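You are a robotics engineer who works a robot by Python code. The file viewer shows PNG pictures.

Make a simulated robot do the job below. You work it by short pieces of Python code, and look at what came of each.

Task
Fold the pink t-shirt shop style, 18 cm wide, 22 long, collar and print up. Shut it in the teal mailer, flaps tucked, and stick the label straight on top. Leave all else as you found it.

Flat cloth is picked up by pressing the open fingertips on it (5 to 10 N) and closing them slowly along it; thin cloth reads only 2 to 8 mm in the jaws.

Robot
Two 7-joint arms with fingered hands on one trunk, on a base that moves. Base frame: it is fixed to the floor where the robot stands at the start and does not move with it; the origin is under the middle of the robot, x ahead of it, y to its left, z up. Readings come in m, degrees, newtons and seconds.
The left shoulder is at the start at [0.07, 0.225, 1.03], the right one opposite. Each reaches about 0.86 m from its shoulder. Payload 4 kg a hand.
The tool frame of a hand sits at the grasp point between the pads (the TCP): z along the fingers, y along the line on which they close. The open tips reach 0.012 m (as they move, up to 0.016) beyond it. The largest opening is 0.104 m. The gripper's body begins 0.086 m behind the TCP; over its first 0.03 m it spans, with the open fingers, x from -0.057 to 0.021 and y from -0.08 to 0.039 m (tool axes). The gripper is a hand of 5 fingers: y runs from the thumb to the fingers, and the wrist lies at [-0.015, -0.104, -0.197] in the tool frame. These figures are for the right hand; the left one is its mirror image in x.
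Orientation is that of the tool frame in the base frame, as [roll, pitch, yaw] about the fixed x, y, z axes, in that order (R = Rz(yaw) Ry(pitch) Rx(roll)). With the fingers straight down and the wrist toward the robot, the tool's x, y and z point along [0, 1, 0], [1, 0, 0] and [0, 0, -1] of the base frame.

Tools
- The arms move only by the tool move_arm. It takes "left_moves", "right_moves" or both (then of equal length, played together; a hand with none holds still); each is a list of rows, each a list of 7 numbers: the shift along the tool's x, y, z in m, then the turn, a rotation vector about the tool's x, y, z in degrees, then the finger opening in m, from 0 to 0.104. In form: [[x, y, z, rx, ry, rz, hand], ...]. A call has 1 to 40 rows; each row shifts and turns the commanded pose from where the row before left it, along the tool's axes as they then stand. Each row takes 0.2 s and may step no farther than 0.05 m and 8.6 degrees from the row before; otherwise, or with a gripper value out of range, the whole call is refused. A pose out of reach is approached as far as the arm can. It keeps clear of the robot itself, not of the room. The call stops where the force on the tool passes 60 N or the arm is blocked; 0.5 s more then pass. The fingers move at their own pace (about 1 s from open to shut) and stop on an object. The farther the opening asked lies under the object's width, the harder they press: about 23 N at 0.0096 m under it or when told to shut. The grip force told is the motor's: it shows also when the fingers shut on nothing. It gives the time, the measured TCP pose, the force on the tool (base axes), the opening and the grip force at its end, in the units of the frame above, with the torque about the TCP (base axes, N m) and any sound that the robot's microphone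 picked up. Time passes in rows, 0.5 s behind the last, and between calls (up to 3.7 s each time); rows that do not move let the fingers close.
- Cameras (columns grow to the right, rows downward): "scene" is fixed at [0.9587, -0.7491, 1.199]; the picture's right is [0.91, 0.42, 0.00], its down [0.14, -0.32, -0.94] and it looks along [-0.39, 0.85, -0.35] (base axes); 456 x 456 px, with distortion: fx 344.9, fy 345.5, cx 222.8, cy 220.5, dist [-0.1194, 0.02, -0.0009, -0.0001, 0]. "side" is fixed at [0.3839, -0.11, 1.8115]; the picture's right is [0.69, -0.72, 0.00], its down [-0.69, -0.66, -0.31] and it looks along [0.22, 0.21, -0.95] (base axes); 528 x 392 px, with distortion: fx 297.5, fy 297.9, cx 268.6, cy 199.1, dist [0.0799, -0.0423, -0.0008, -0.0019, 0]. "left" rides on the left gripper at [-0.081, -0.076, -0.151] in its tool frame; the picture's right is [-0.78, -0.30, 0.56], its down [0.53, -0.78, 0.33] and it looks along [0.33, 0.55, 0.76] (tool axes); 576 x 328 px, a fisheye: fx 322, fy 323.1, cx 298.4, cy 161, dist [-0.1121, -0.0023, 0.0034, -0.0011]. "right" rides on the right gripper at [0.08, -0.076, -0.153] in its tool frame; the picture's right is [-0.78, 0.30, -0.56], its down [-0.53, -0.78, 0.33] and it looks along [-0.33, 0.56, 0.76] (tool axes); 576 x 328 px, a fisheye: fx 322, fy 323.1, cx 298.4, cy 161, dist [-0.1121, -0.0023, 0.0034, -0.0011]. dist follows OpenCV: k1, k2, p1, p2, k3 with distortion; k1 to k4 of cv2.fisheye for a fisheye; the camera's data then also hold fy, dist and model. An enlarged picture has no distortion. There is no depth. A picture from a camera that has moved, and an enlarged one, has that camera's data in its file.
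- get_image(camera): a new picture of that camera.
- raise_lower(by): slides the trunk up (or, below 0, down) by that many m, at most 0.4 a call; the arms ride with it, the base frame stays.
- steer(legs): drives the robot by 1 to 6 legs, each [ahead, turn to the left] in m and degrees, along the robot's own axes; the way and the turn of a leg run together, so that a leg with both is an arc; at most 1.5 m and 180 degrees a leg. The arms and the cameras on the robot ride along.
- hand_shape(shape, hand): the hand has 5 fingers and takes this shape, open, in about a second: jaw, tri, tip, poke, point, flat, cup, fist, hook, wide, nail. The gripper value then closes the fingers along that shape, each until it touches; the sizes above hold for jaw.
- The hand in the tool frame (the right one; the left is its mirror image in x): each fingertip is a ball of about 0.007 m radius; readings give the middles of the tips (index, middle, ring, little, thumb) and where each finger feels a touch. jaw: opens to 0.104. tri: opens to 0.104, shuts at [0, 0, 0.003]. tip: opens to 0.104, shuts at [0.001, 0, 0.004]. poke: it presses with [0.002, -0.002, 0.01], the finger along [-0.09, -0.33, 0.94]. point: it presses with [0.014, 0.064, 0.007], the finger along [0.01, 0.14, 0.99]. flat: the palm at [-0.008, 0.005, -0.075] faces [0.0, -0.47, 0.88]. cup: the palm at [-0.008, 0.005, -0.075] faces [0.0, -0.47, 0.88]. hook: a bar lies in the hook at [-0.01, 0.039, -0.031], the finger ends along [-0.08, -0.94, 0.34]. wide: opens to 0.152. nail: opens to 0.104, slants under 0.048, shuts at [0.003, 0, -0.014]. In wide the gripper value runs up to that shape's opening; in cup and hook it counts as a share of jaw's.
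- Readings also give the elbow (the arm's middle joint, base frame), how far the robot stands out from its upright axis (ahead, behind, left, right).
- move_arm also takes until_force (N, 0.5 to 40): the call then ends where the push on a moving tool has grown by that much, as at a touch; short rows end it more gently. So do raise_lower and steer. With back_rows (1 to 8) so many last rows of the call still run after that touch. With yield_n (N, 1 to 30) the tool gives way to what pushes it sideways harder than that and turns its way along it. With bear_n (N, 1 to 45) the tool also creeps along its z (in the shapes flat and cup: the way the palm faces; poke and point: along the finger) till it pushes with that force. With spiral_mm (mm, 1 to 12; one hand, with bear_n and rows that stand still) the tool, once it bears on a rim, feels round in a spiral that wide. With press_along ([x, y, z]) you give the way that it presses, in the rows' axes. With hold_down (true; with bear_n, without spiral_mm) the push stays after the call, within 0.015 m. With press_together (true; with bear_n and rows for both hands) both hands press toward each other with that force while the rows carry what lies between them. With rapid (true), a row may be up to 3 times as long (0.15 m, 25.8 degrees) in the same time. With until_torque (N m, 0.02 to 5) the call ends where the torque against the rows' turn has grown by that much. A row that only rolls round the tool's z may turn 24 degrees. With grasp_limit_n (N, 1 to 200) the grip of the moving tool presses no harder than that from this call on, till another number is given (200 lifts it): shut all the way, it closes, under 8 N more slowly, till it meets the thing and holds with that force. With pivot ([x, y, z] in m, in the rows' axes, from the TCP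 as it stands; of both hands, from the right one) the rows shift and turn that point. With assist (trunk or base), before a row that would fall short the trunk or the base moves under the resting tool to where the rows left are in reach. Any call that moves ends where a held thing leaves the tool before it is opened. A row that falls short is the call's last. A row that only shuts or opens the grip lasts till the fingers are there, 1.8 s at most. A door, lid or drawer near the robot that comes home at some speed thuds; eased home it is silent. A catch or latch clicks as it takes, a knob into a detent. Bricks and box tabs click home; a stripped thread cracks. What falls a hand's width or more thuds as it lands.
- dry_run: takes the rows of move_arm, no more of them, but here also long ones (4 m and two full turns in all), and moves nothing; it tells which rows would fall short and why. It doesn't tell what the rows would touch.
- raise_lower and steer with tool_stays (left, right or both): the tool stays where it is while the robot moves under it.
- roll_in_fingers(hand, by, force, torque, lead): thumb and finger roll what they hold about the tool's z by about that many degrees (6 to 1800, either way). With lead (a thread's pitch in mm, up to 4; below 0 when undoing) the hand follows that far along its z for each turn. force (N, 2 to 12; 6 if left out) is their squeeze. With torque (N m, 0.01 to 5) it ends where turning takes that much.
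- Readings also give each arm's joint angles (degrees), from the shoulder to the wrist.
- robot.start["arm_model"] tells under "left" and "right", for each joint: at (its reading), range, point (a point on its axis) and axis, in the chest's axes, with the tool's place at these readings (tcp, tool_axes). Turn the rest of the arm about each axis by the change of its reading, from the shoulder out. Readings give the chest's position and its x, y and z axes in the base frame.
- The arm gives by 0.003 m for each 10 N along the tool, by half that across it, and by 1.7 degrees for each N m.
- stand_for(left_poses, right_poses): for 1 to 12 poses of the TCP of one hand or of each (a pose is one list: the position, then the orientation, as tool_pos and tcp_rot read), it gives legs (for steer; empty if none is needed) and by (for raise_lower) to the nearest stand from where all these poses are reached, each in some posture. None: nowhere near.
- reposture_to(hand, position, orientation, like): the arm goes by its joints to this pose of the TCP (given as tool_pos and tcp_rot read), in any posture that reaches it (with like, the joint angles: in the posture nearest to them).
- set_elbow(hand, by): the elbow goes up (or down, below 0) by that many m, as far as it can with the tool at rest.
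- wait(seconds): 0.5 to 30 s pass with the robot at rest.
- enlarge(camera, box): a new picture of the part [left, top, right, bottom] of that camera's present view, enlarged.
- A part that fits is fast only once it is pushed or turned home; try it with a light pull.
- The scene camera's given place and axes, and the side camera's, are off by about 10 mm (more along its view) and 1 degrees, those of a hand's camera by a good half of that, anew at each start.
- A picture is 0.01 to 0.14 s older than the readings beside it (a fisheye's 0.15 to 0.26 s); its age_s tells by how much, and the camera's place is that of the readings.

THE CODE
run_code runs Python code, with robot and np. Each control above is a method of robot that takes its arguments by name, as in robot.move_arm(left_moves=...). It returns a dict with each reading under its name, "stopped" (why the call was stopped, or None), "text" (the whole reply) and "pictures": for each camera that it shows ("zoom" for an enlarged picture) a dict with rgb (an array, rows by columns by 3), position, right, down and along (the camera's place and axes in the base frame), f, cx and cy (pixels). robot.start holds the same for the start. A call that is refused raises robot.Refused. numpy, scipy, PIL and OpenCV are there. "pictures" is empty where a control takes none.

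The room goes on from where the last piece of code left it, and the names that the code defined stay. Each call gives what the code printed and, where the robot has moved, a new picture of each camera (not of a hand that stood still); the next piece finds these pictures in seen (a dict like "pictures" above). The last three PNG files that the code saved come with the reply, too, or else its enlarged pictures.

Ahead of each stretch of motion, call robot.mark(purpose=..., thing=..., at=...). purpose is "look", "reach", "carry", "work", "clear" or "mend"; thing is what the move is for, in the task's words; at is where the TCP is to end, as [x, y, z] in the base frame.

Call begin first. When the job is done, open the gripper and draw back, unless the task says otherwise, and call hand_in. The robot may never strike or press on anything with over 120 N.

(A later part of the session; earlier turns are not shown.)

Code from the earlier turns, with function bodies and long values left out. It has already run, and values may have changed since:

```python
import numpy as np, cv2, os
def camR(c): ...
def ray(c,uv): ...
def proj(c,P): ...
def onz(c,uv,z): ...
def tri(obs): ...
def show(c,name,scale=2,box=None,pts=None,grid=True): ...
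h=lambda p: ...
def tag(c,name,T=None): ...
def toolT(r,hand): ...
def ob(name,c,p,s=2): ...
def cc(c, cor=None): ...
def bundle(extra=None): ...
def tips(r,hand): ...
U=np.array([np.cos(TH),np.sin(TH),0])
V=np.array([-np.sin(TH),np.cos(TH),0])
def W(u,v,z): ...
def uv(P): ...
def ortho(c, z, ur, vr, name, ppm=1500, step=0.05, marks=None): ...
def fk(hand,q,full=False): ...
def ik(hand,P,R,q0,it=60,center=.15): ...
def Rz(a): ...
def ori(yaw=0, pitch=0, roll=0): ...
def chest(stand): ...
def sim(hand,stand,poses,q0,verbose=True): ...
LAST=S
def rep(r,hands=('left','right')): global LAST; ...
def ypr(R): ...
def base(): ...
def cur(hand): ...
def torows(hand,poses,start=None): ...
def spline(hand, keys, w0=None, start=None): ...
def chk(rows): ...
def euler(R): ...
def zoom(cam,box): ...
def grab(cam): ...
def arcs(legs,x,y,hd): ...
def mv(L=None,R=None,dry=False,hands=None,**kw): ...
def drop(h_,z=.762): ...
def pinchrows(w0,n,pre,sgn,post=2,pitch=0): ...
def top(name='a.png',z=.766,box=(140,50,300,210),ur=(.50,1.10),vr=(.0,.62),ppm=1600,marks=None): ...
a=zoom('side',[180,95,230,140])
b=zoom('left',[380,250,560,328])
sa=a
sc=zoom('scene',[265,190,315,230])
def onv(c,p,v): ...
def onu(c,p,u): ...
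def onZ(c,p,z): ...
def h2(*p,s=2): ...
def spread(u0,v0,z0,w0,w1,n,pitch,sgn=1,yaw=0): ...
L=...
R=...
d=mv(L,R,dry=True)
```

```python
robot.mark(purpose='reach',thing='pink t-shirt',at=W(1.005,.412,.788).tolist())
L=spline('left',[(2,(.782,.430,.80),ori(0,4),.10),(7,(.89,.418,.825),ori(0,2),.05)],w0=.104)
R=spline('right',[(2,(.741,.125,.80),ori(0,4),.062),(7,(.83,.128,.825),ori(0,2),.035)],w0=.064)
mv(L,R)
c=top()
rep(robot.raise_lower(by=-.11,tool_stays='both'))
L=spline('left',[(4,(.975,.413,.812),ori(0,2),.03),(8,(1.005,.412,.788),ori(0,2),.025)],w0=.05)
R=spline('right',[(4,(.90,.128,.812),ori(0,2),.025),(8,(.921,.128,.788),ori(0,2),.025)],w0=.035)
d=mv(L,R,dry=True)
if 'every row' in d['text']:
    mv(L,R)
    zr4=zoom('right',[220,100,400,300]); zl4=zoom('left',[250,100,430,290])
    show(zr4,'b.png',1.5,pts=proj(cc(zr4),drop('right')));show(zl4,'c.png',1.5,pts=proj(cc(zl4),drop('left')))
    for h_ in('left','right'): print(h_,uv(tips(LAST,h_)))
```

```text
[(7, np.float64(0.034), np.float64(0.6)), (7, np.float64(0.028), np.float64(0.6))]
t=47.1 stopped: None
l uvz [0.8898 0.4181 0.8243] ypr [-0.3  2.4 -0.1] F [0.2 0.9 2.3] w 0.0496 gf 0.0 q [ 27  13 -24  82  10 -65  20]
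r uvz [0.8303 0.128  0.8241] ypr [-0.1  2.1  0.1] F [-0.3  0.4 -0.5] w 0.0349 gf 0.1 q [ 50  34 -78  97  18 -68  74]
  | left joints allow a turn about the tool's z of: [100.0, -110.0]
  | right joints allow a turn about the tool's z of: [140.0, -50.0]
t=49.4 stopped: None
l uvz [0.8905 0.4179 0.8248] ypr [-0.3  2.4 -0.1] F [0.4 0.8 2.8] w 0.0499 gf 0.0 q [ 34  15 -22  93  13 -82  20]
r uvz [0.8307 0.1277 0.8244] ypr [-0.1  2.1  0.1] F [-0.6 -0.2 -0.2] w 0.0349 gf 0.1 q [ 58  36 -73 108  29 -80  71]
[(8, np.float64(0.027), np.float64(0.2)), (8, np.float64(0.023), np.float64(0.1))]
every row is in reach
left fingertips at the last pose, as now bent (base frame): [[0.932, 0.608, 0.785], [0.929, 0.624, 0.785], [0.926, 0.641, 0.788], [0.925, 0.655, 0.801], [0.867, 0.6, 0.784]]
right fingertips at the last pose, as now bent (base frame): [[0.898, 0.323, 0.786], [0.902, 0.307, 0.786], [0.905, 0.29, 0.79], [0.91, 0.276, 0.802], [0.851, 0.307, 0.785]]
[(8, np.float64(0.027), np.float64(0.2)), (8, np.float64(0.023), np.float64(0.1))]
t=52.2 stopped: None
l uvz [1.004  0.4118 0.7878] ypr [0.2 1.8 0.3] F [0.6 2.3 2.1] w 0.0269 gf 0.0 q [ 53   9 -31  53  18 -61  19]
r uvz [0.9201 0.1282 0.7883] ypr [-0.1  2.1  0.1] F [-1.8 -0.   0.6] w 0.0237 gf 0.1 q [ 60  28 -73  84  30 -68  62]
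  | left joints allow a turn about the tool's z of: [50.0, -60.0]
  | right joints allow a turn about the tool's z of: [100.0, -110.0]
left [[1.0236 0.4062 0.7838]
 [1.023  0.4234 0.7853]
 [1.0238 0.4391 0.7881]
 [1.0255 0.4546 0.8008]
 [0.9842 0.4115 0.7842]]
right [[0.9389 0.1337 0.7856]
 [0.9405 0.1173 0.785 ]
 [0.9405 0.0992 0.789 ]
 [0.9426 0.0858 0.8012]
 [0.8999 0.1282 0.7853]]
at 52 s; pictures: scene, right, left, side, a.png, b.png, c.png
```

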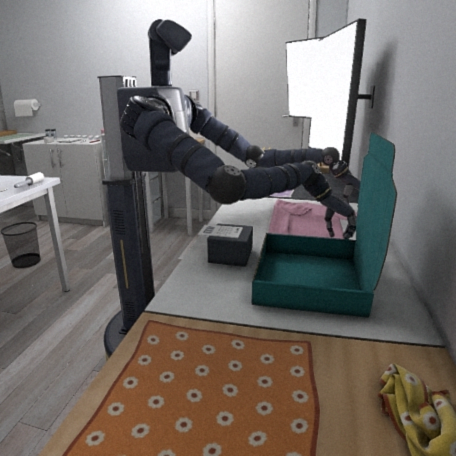

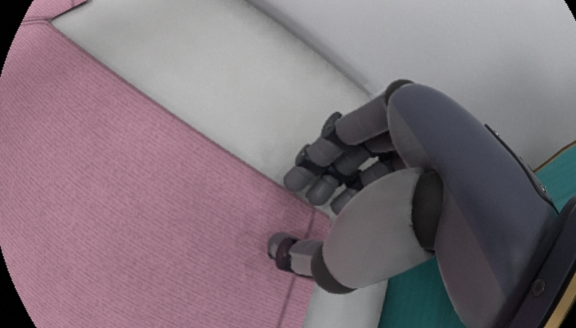

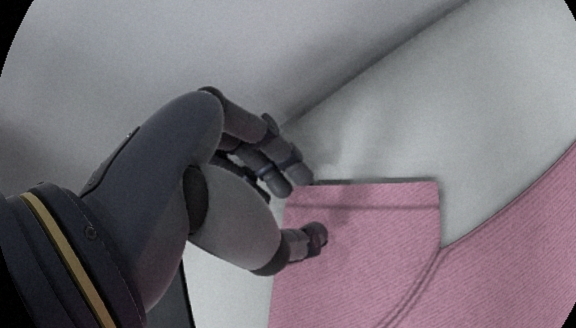

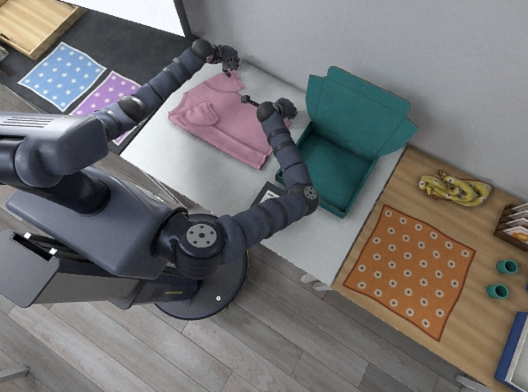

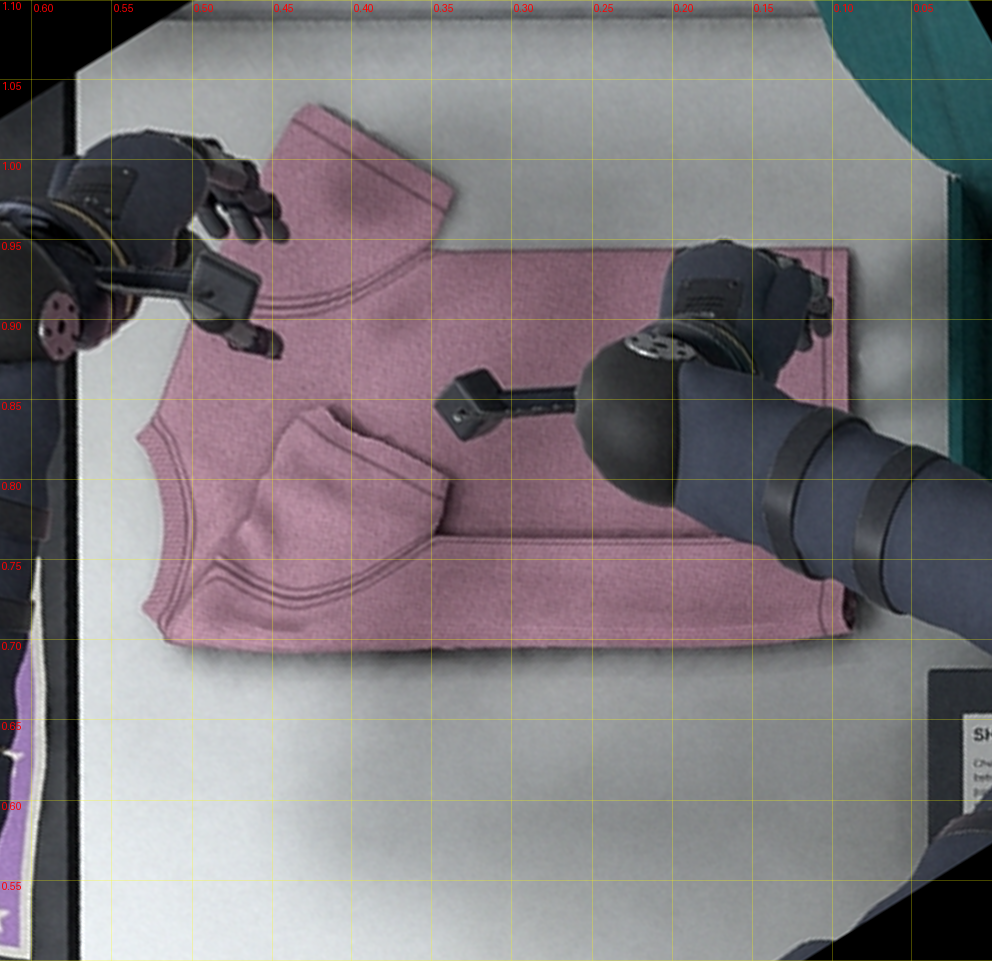

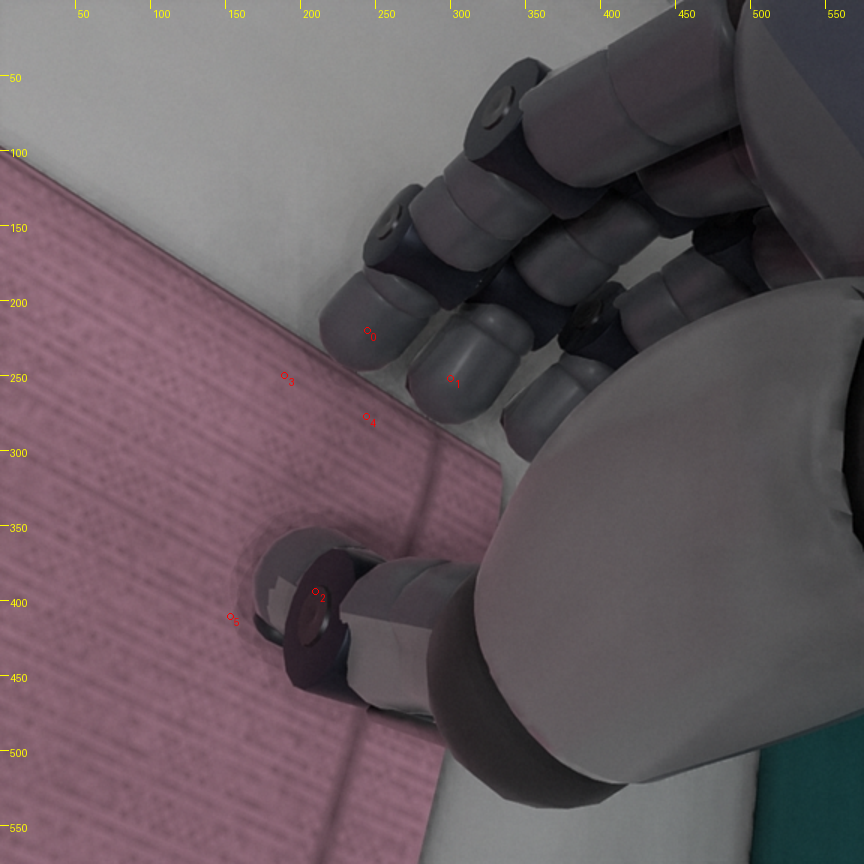

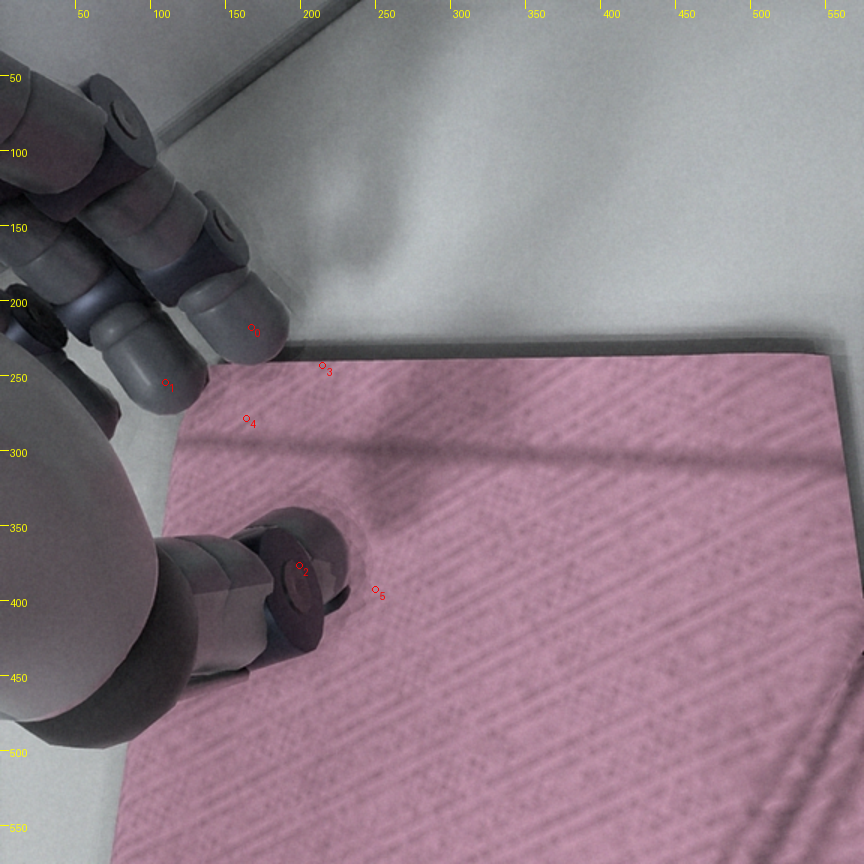

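```python
robot.mark(purpose='reach',thing='pink t-shirt',at=W(.991,.412,.772).tolist())
L=torows('left',spline('left',[(3,(1.003,.412,.775),ori(0,2),.025)],w0=.025))+pinchrows(.025,7,5,-1,pitch=2)
R=torows('right',spline('right',[(3,(.920,.128,.775),ori(0,2),.025)],w0=.025))+pinchrows(.025,7,5,-1,pitch=2)
mv(L,R,bear_n=8)
for h_ in('left','right'): print(h_,uv(tips(LAST,h_)))
zr4=zoom('right',[200,100,400,300]); zl4=zoom('left',[250,100,450,300])
c=top();show(zr4,'b.png',1.5);show(zl4,'c.png',1.5)
```

```text
[(17, np.float64(0.004), np.float64(0.1)), (17, np.float64(0.004), np.float64(0.1))]
t=56.1 stopped: None
l uvz [0.9912 0.4124 0.7715] ypr [ 0.3  2.4 -0.4] F [0.9 1.2 8.2] w 0.0042 gf 23.0 q [ 49  10 -31  56  17 -60  20]
r uvz [0.909  0.1302 0.7719] ypr [0.5 2.8 0.4] F [ 2.3  1.9 10.5] w 0.0051 gf 23.6 q [ 57  29 -73  85  28 -66  63]
  | left_mean force: [1.32, 1.55, 8.2]
  | right_mean force: [1.84, 0.34, 9.64]
  | left joints allow a turn about the tool's z of: [50.0, -60.0]
  | right joints allow a turn about the tool's z of: [100.0, -110.0]
left [[0.9972 0.4043 0.7686]
 [0.9972 0.4241 0.7698]
 [0.9944 0.4392 0.7713]
 [0.9966 0.4544 0.7834]
 [0.9976 0.4127 0.7752]]
right [[0.9176 0.1343 0.7685]
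 [0.9174 0.1198 0.7703]
 [0.9132 0.1033 0.7717]
 [0.9154 0.087  0.7843]
 [0.9068 0.1291 0.7726]]
at 56 s; pictures: scene, right, left, side, a.png, b.png, c.png
```

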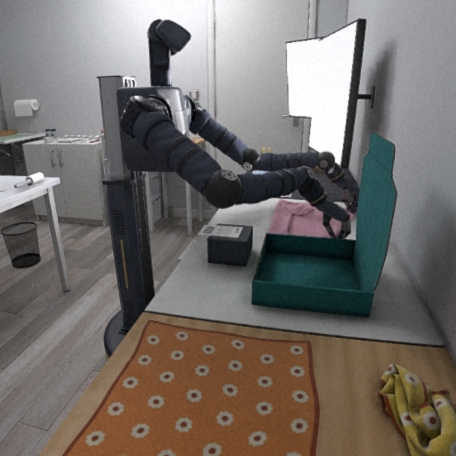

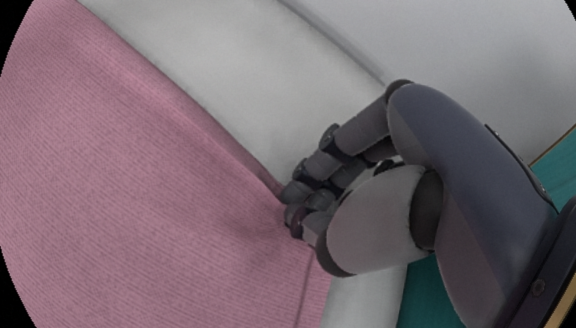

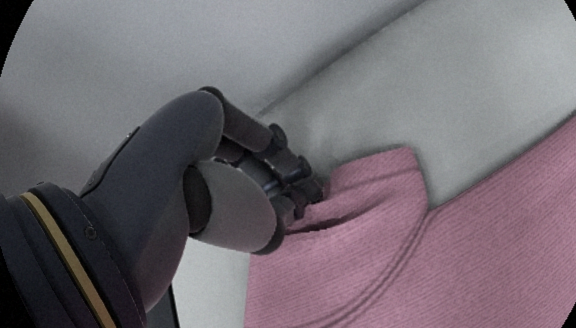

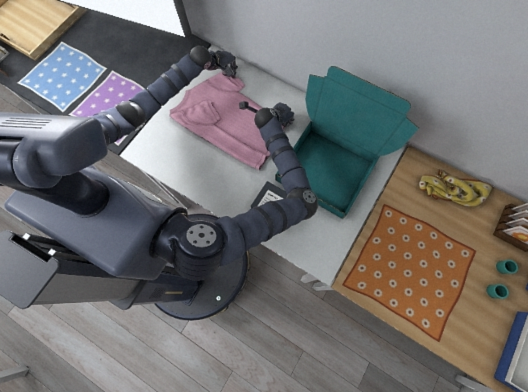

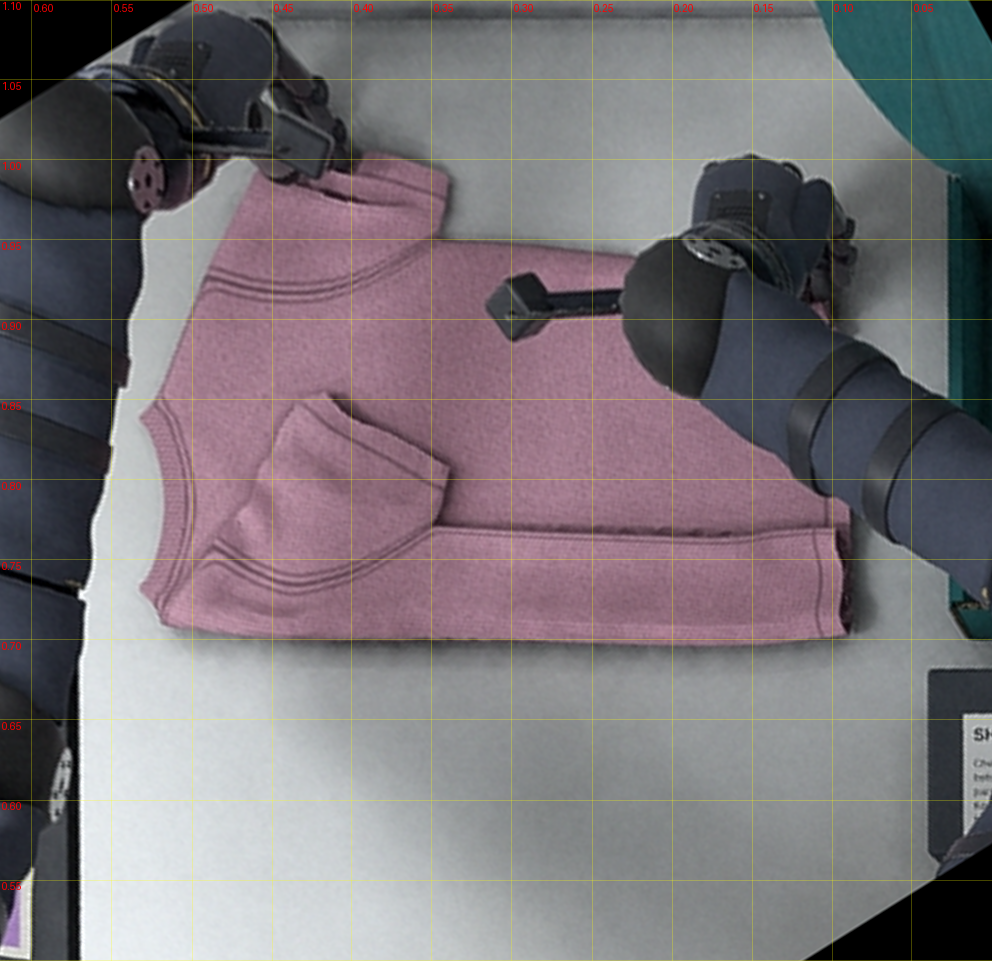

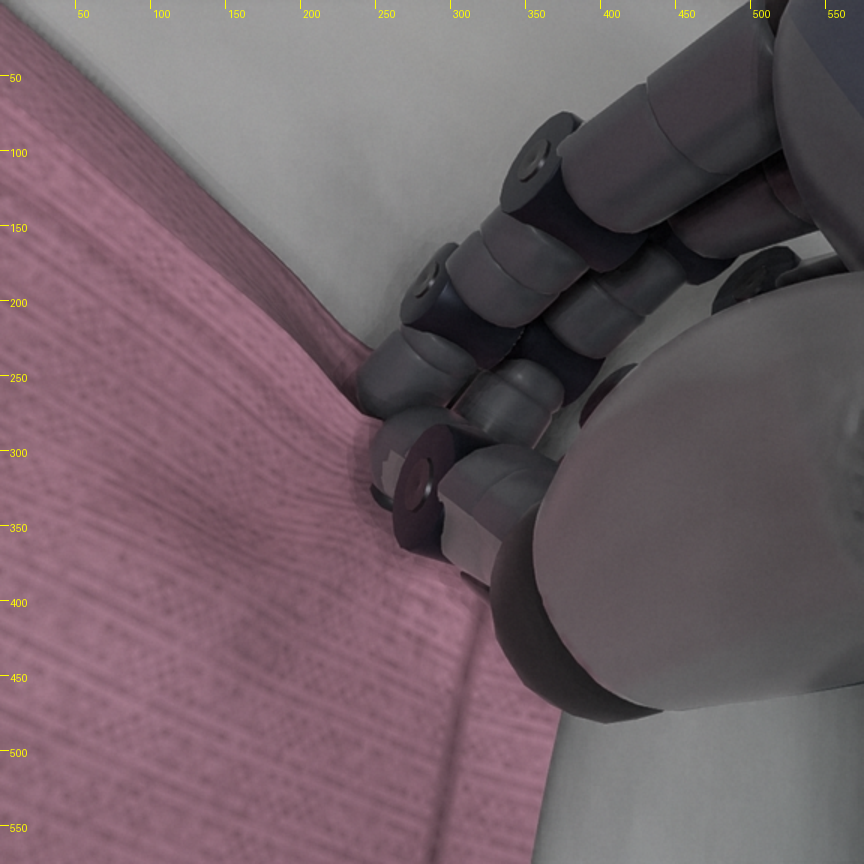

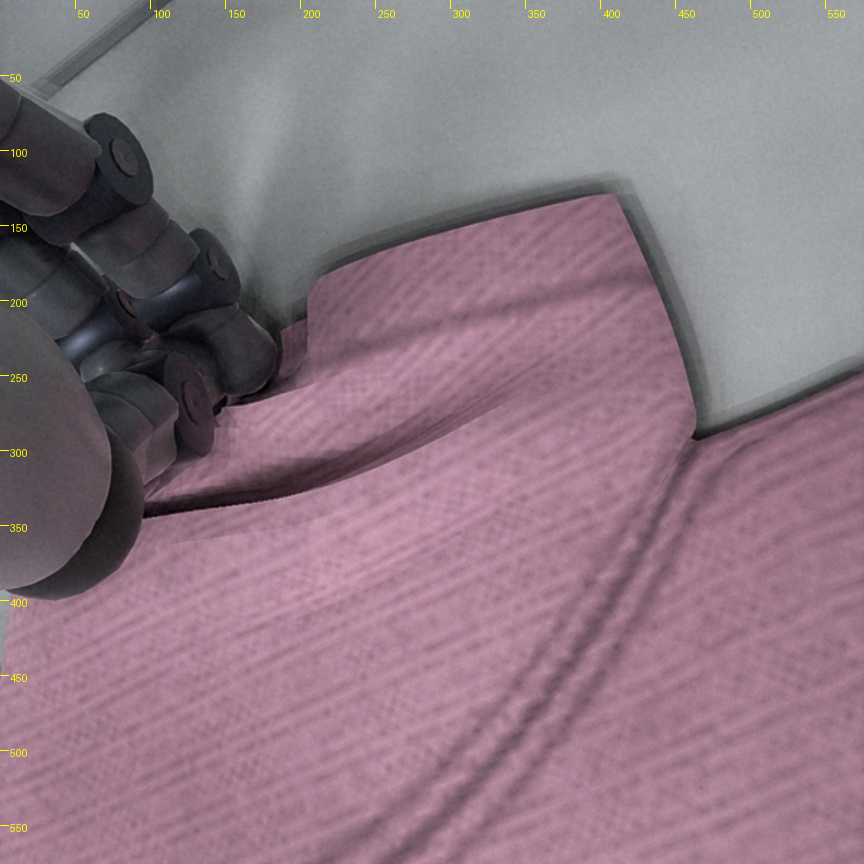

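```python
def pressed(h_,dz=.004):
    p,R_=cur(h_); return (p-np.array([0,0,dz]),R_)
robot.mark(purpose='work',thing='pink t-shirt',at=W(.885,.415,.862).tolist())
L=spline('left',[(3,(.980,.413,.803),ori(0,5),0),(6,(.945,.414,.840),ori(0,11),0),(10,(.885,.415,.862),ori(0,18),0)],w0=0,start=pressed('left'))
R=spline('right',[(3,(.905,.129,.785),ori(0,5),0),(6,(.896,.128,.797),ori(0,11),0),(10,(.878,.128,.804),ori(0,18),0)],w0=0,start=pressed('right'))
L=torows('left',L,pressed('left'));R=torows('right',R,pressed('right'))
d=mv(L,R,dry=True)
if 'every row' in d['text']:
    mv(L,R)
    zr4=zoom('right',[120,40,380,300]); zl4=zoom('left',[220,60,480,320])
    c=top();show(zr4,'b.png',1.5);show(zl4,'c.png',1.5)
```

```text
[(10, np.float64(0.018), np.float64(2.2)), (10, np.float64(0.006), np.float64(2.2))]
every row is in reach
left fingertips at the last pose, as now bent (base frame): [[0.791, 0.579, 0.86], [0.787, 0.598, 0.861], [0.781, 0.613, 0.862], [0.776, 0.627, 0.874], [0.787, 0.587, 0.865]]
right fingertips at the last pose, as now bent (base frame): [[0.843, 0.307, 0.8], [0.844, 0.292, 0.802], [0.843, 0.276, 0.803], [0.844, 0.26, 0.815], [0.832, 0.3, 0.802]]
[(10, np.float64(0.018), np.float64(2.2)), (10, np.float64(0.006), np.float64(2.2))]
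t=57.3 stopped: stopped in row 4 (left hand): the held thing left the tool; the commanded pose is now the measured one
l uvz [0.9854 0.4121 0.789 ] ypr [-0.2  3.4  0.3] F [0.1 0.7 2.5] w 0.0016 gf 23.3 q [ 48  12 -31  63  17 -64  20]
r uvz [0.9061 0.127  0.7766] ypr [-0.1  3.  -0.4] F [-0.7 -0.6  0.1] w 0.0032 gf 23.6 q [ 58  29 -73  87  27 -68  64]
  | left joints allow a turn about the tool's z of: [60.0, -70.0]
  | right joints allow a turn about the tool's z of: [110.0, -120.0]
  | stopped in row 4 (left hand): the held thing left the tool; the commanded pose is now the measured one
at 57 s; pictures: scene, right, left, side, a.png, b.png, c.png
```

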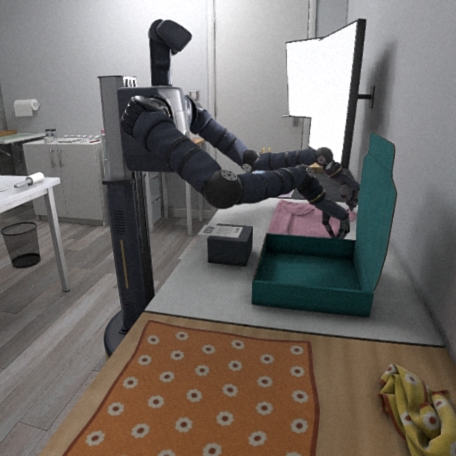

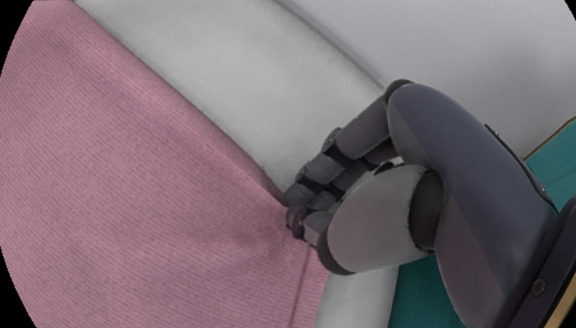

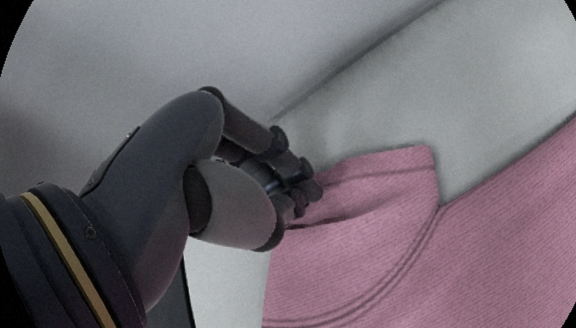

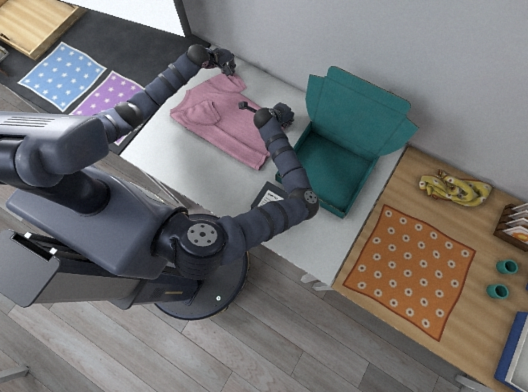

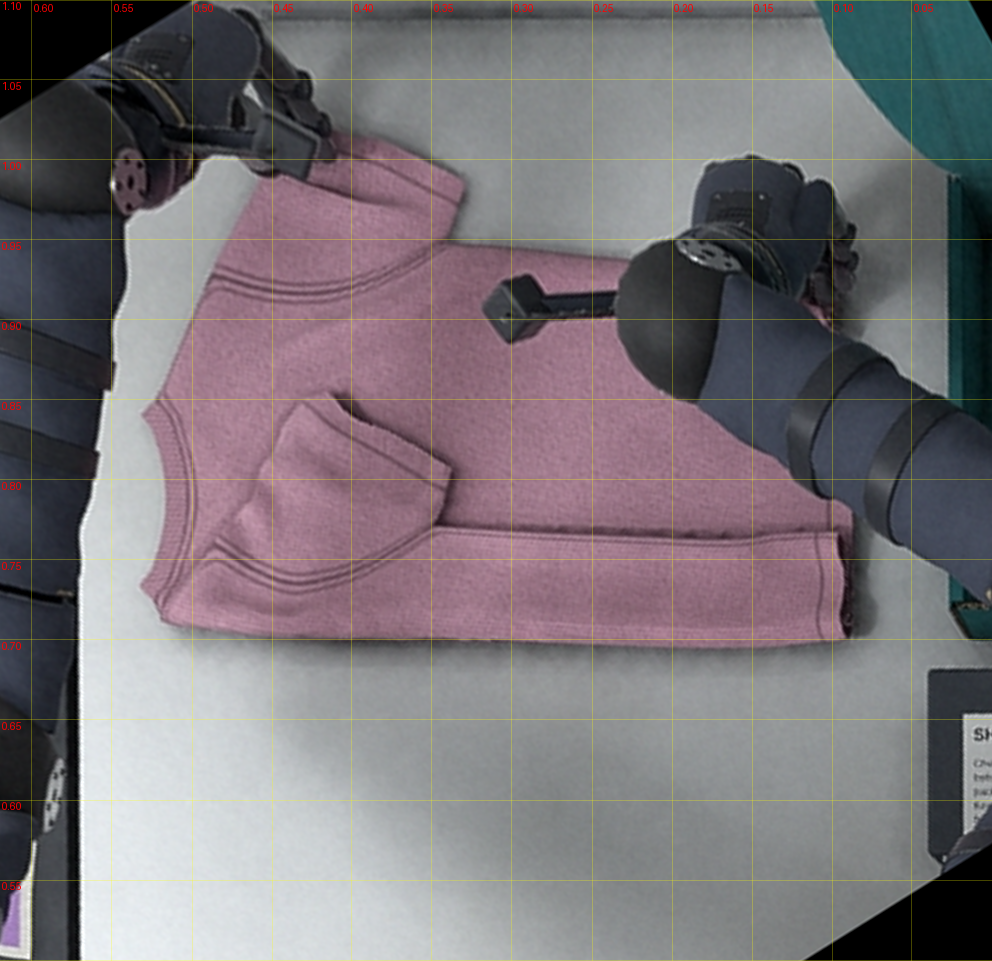

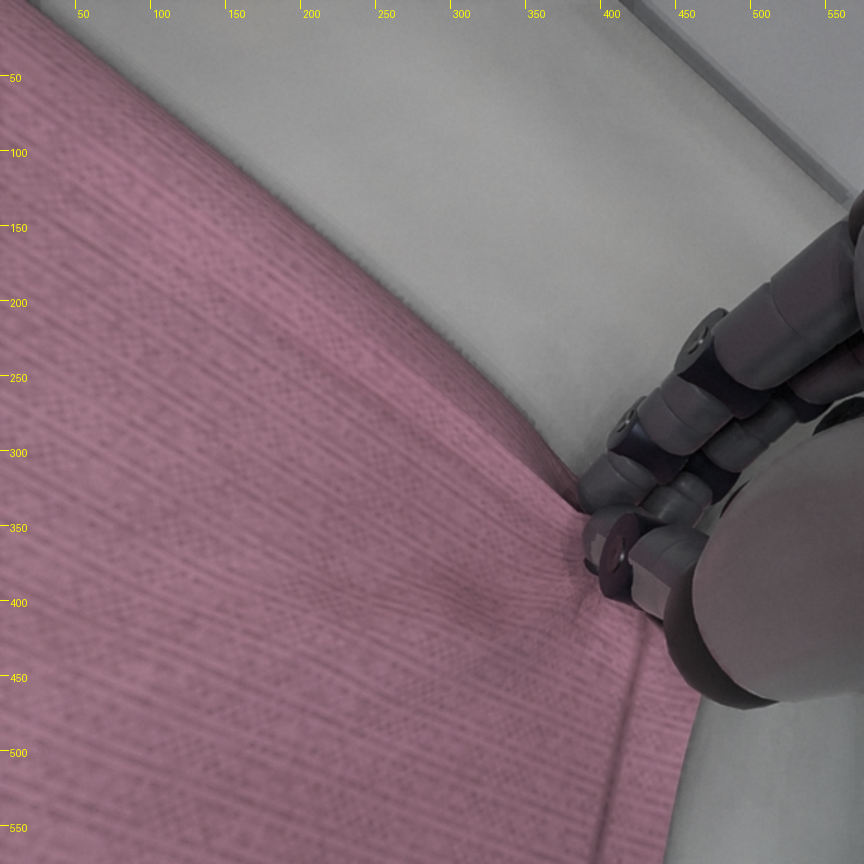

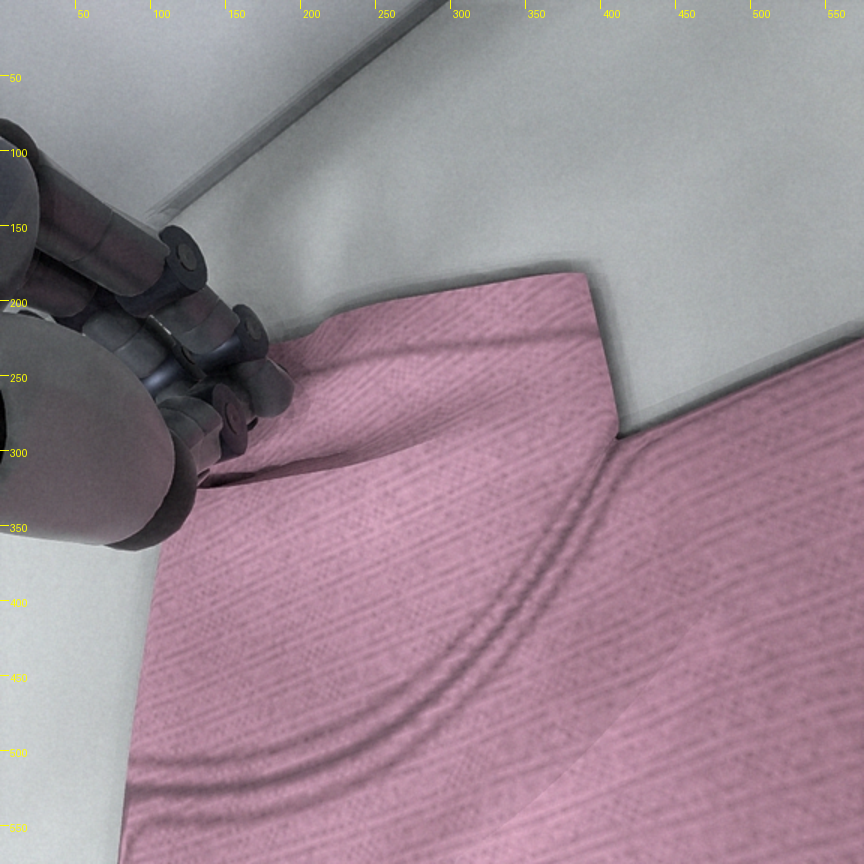

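```python
robot.mark(purpose='mend',thing='pink t-shirt',at=W(.988,.405,.788).tolist())
L=spline('left',[(4,(.988,.405,.790),ori(0,2),.036)],w0=0)
mv(L)
zl4=zoom('left',[250,100,450,300]);show(zl4,'c.png',1.5,pts=proj(cc(zl4),drop('left')))
c=top(box=(170,55,260,125),ur=(.8,1.1),vr=(.28,.58),ppm=3000)
print(uv(tips(LAST,'left')))
```

```text
[(4, np.float64(0.002), np.float64(0.4))]
t=59.2 stopped: None
l uvz [0.9868 0.4054 0.7903] ypr [-0.1  2.3  0.1] F [-0.5  1.6  0.8] w 0.0355 gf 0.1 q [ 49  10 -31  61  17 -64  20]
  | left joints allow a turn about the tool's z of: [60.0, -70.0]
[[1.0116 0.3993 0.7881]
 [1.0123 0.416  0.7874]
 [1.012  0.4326 0.7914]
 [1.0124 0.4473 0.8031]
 [0.9614 0.4047 0.7869]]
at 59 s; pictures: scene, left, side, c.png, a.png
```

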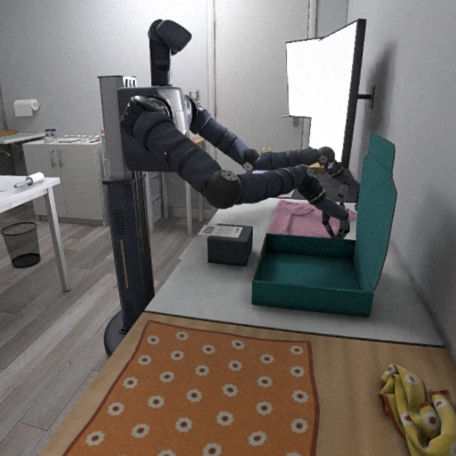

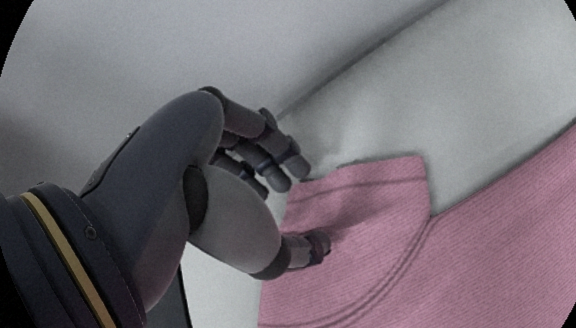

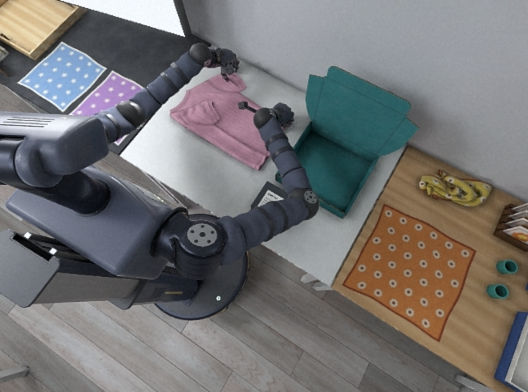

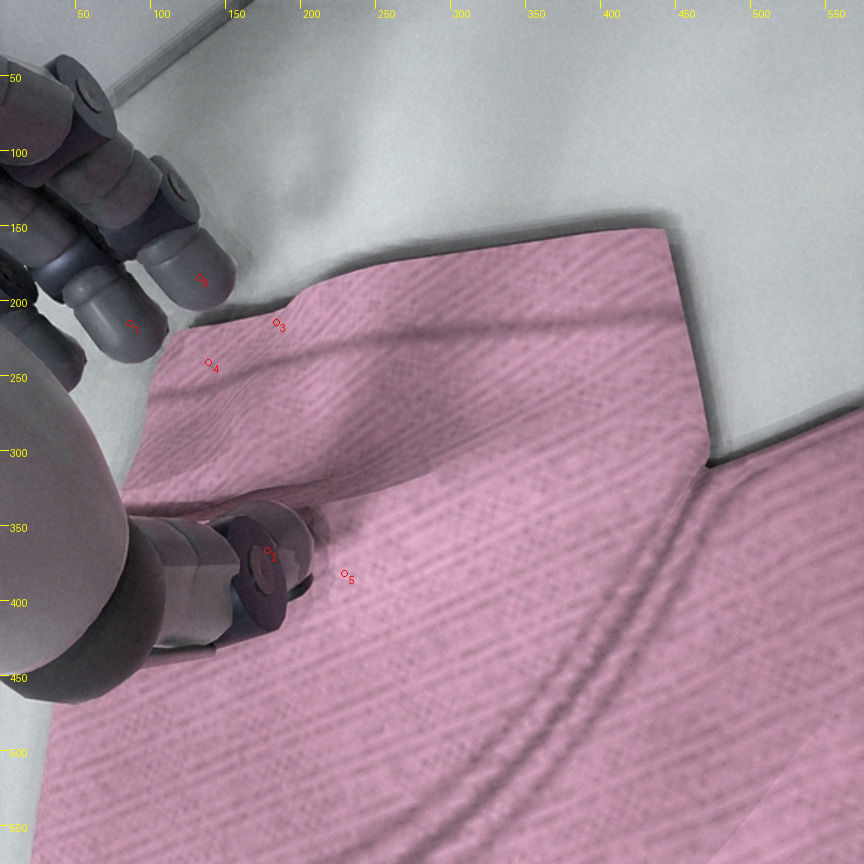

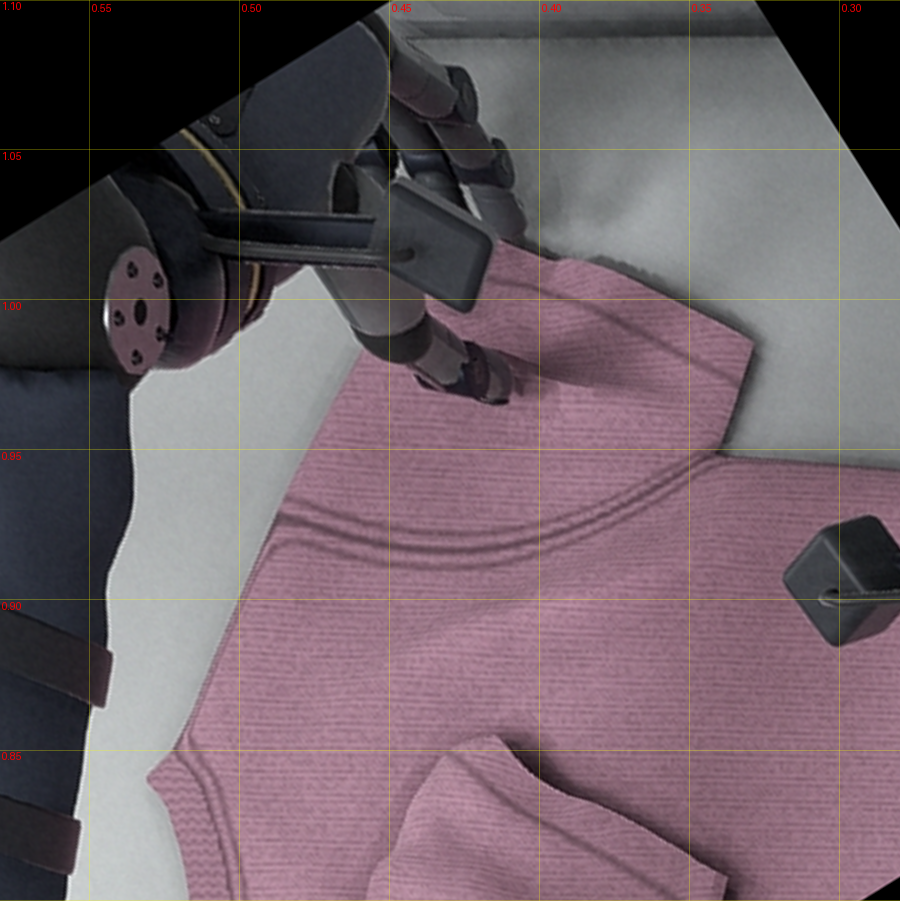

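```python
robot.mark(purpose='mend',thing='pink t-shirt',at=W(.965,.407,.772).tolist())
L=torows('left',spline('left',[(3,(.986,.407,.775),ori(0,3),.036)],w0=.036))+pinchrows(.036,9,4,-1.2,pitch=3)
mv(L,bear_n=7,grasp_limit_n=12)
print(uv(tips(LAST,'left')))
zl4=zoom('left',[250,100,450,300]);show(zl4,'c.png',1.5)
c=top()
```

```text
[(18, np.float64(0.005), np.float64(0.2))]
t=63.3 stopped: None
l uvz [0.9661 0.4066 0.7714] ypr [0.4 3.2 0.1] F [2.9 1.5 7.2] w 0.0102 gf 11.9 q [ 44  12 -31  67  15 -64  23]
  | left_mean force: [2.35, 2.06, 7.12]
  | right_mean force: [-0.54, -1.12, -0.71]
  | left joints allow a turn about the tool's z of: [70.0, -80.0]
[[0.9773 0.4008 0.7696]
 [0.9766 0.4177 0.7687]
 [0.9745 0.4341 0.7719]
 [0.9736 0.449  0.7838]
 [0.9637 0.4048 0.7716]]
at 63 s; pictures: scene, left, side, c.png, a.png
```

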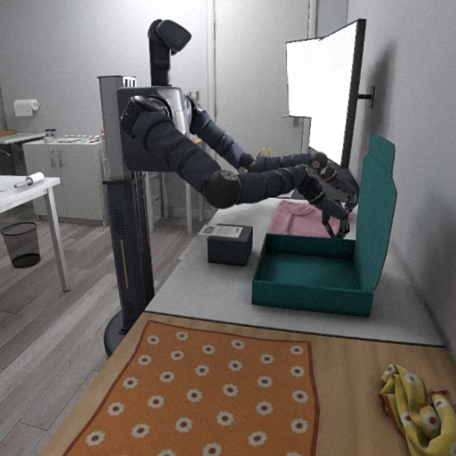

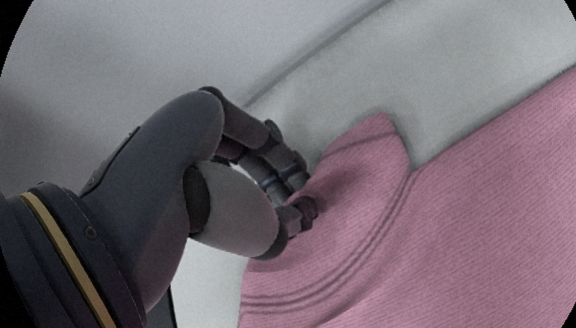

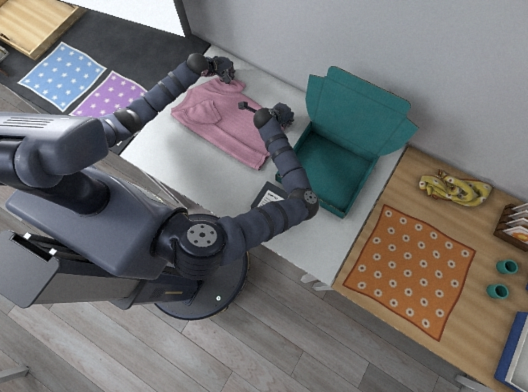

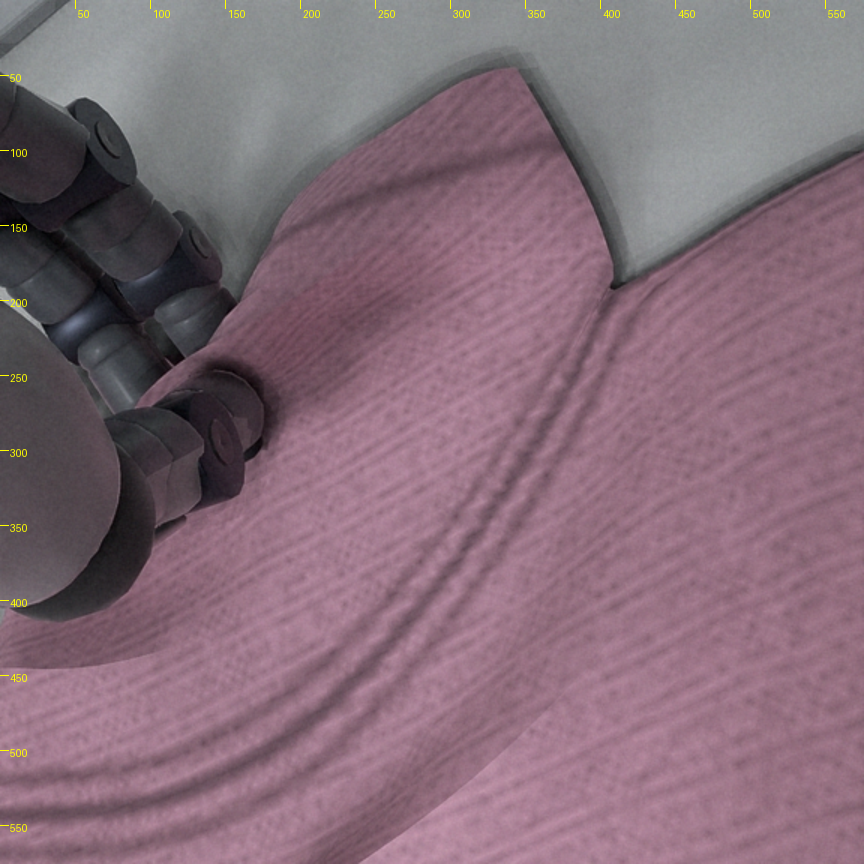

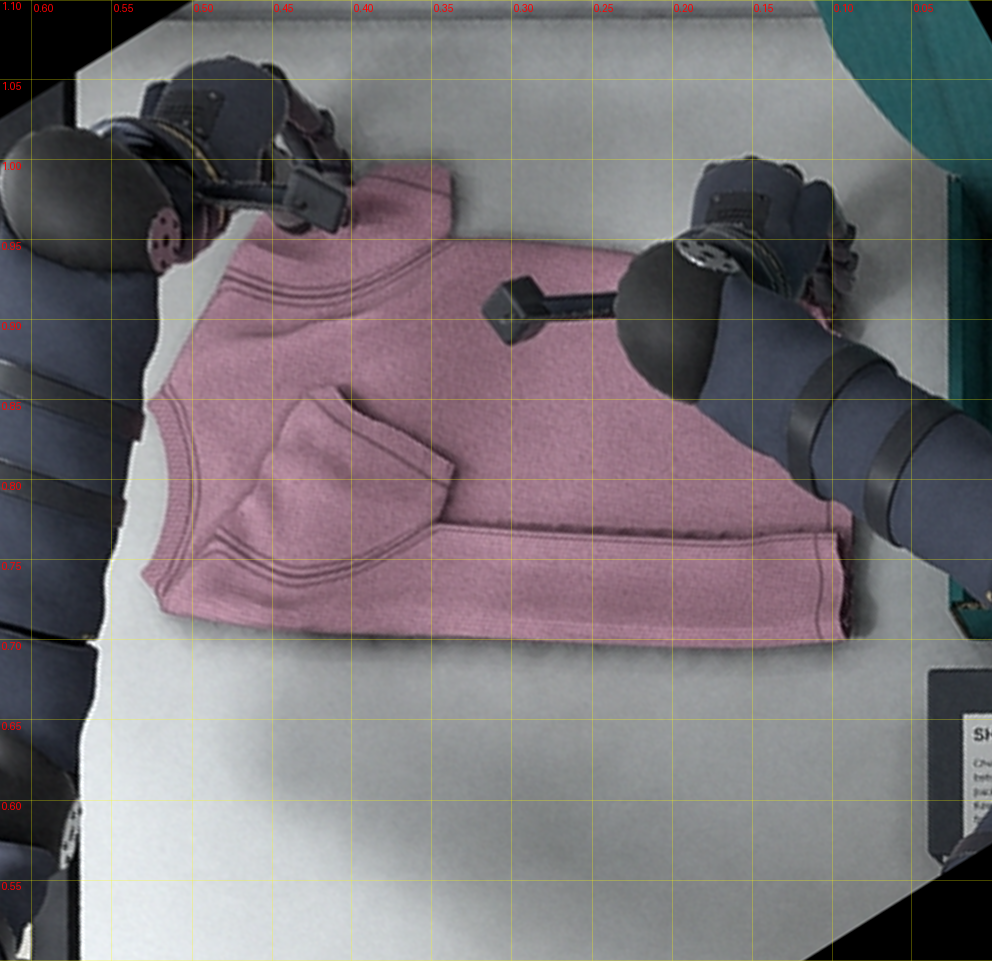

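```python
robot.mark(purpose='work',thing='pink t-shirt',at=W(.885,.413,.843).tolist())
L=spline('left',[(3,(.958,.409,.797),ori(0,6),0),(6,(.930,.412,.826),ori(0,12),0),(10,(.882,.414,.843),ori(0,18),0)],w0=0,start=pressed('left',.003))
R=spline('right',[(3,(.903,.128,.787),ori(0,6),0),(6,(.895,.128,.797),ori(0,12),0),(10,(.878,.128,.804),ori(0,18),0)],w0=0)
L=torows('left',L,pressed('left',.003));R=torows('right',R)
d=mv(L,R,dry=True)
if 'every row' in d['text']:
    mv(L,R)
    zr4=zoom('right',[120,40,380,300]); zl4=zoom('left',[220,60,480,320])
    c=top();show(zr4,'b.png',1.5);show(zl4,'c.png',1.5)
```

```text
[(10, np.float64(0.015), np.float64(2.2)), (10, np.float64(0.005), np.float64(2.2))]
every row is in reach
left fingertips at the last pose, as now bent (base frame): [[0.792, 0.581, 0.842], [0.787, 0.598, 0.842], [0.781, 0.613, 0.844], [0.776, 0.627, 0.856], [0.777, 0.583, 0.841]]
right fingertips at the last pose, as now bent (base frame): [[0.843, 0.308, 0.802], [0.845, 0.294, 0.803], [0.842, 0.278, 0.804], [0.843, 0.263, 0.816], [0.833, 0.302, 0.803]]
[(10, np.float64(0.015), np.float64(2.2)), (10, np.float64(0.005), np.float64(2.2))]
t=65.8 stopped: None
l uvz [0.8814 0.415  0.8426] ypr [-0.2 17.7 -0.2] F [1.4 1.8 1.8] w 0.0061 gf 11.9 q [ 27  22 -27 105   7 -69  30]
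r uvz [0.8781 0.1277 0.8035] ypr [-0.2 18.   0.2] F [0.5 1.1 0.5] w 0.0029 gf 22.5 q [ 52  35 -73 103   6 -71  76]
  | left joints allow a turn about the tool's z of: [210.0, -100.0]
  | right joints allow a turn about the tool's z of: [100.0, -60.0]
at 66 s; pictures: scene, right, left, side, a.png, b.png, c.png
```

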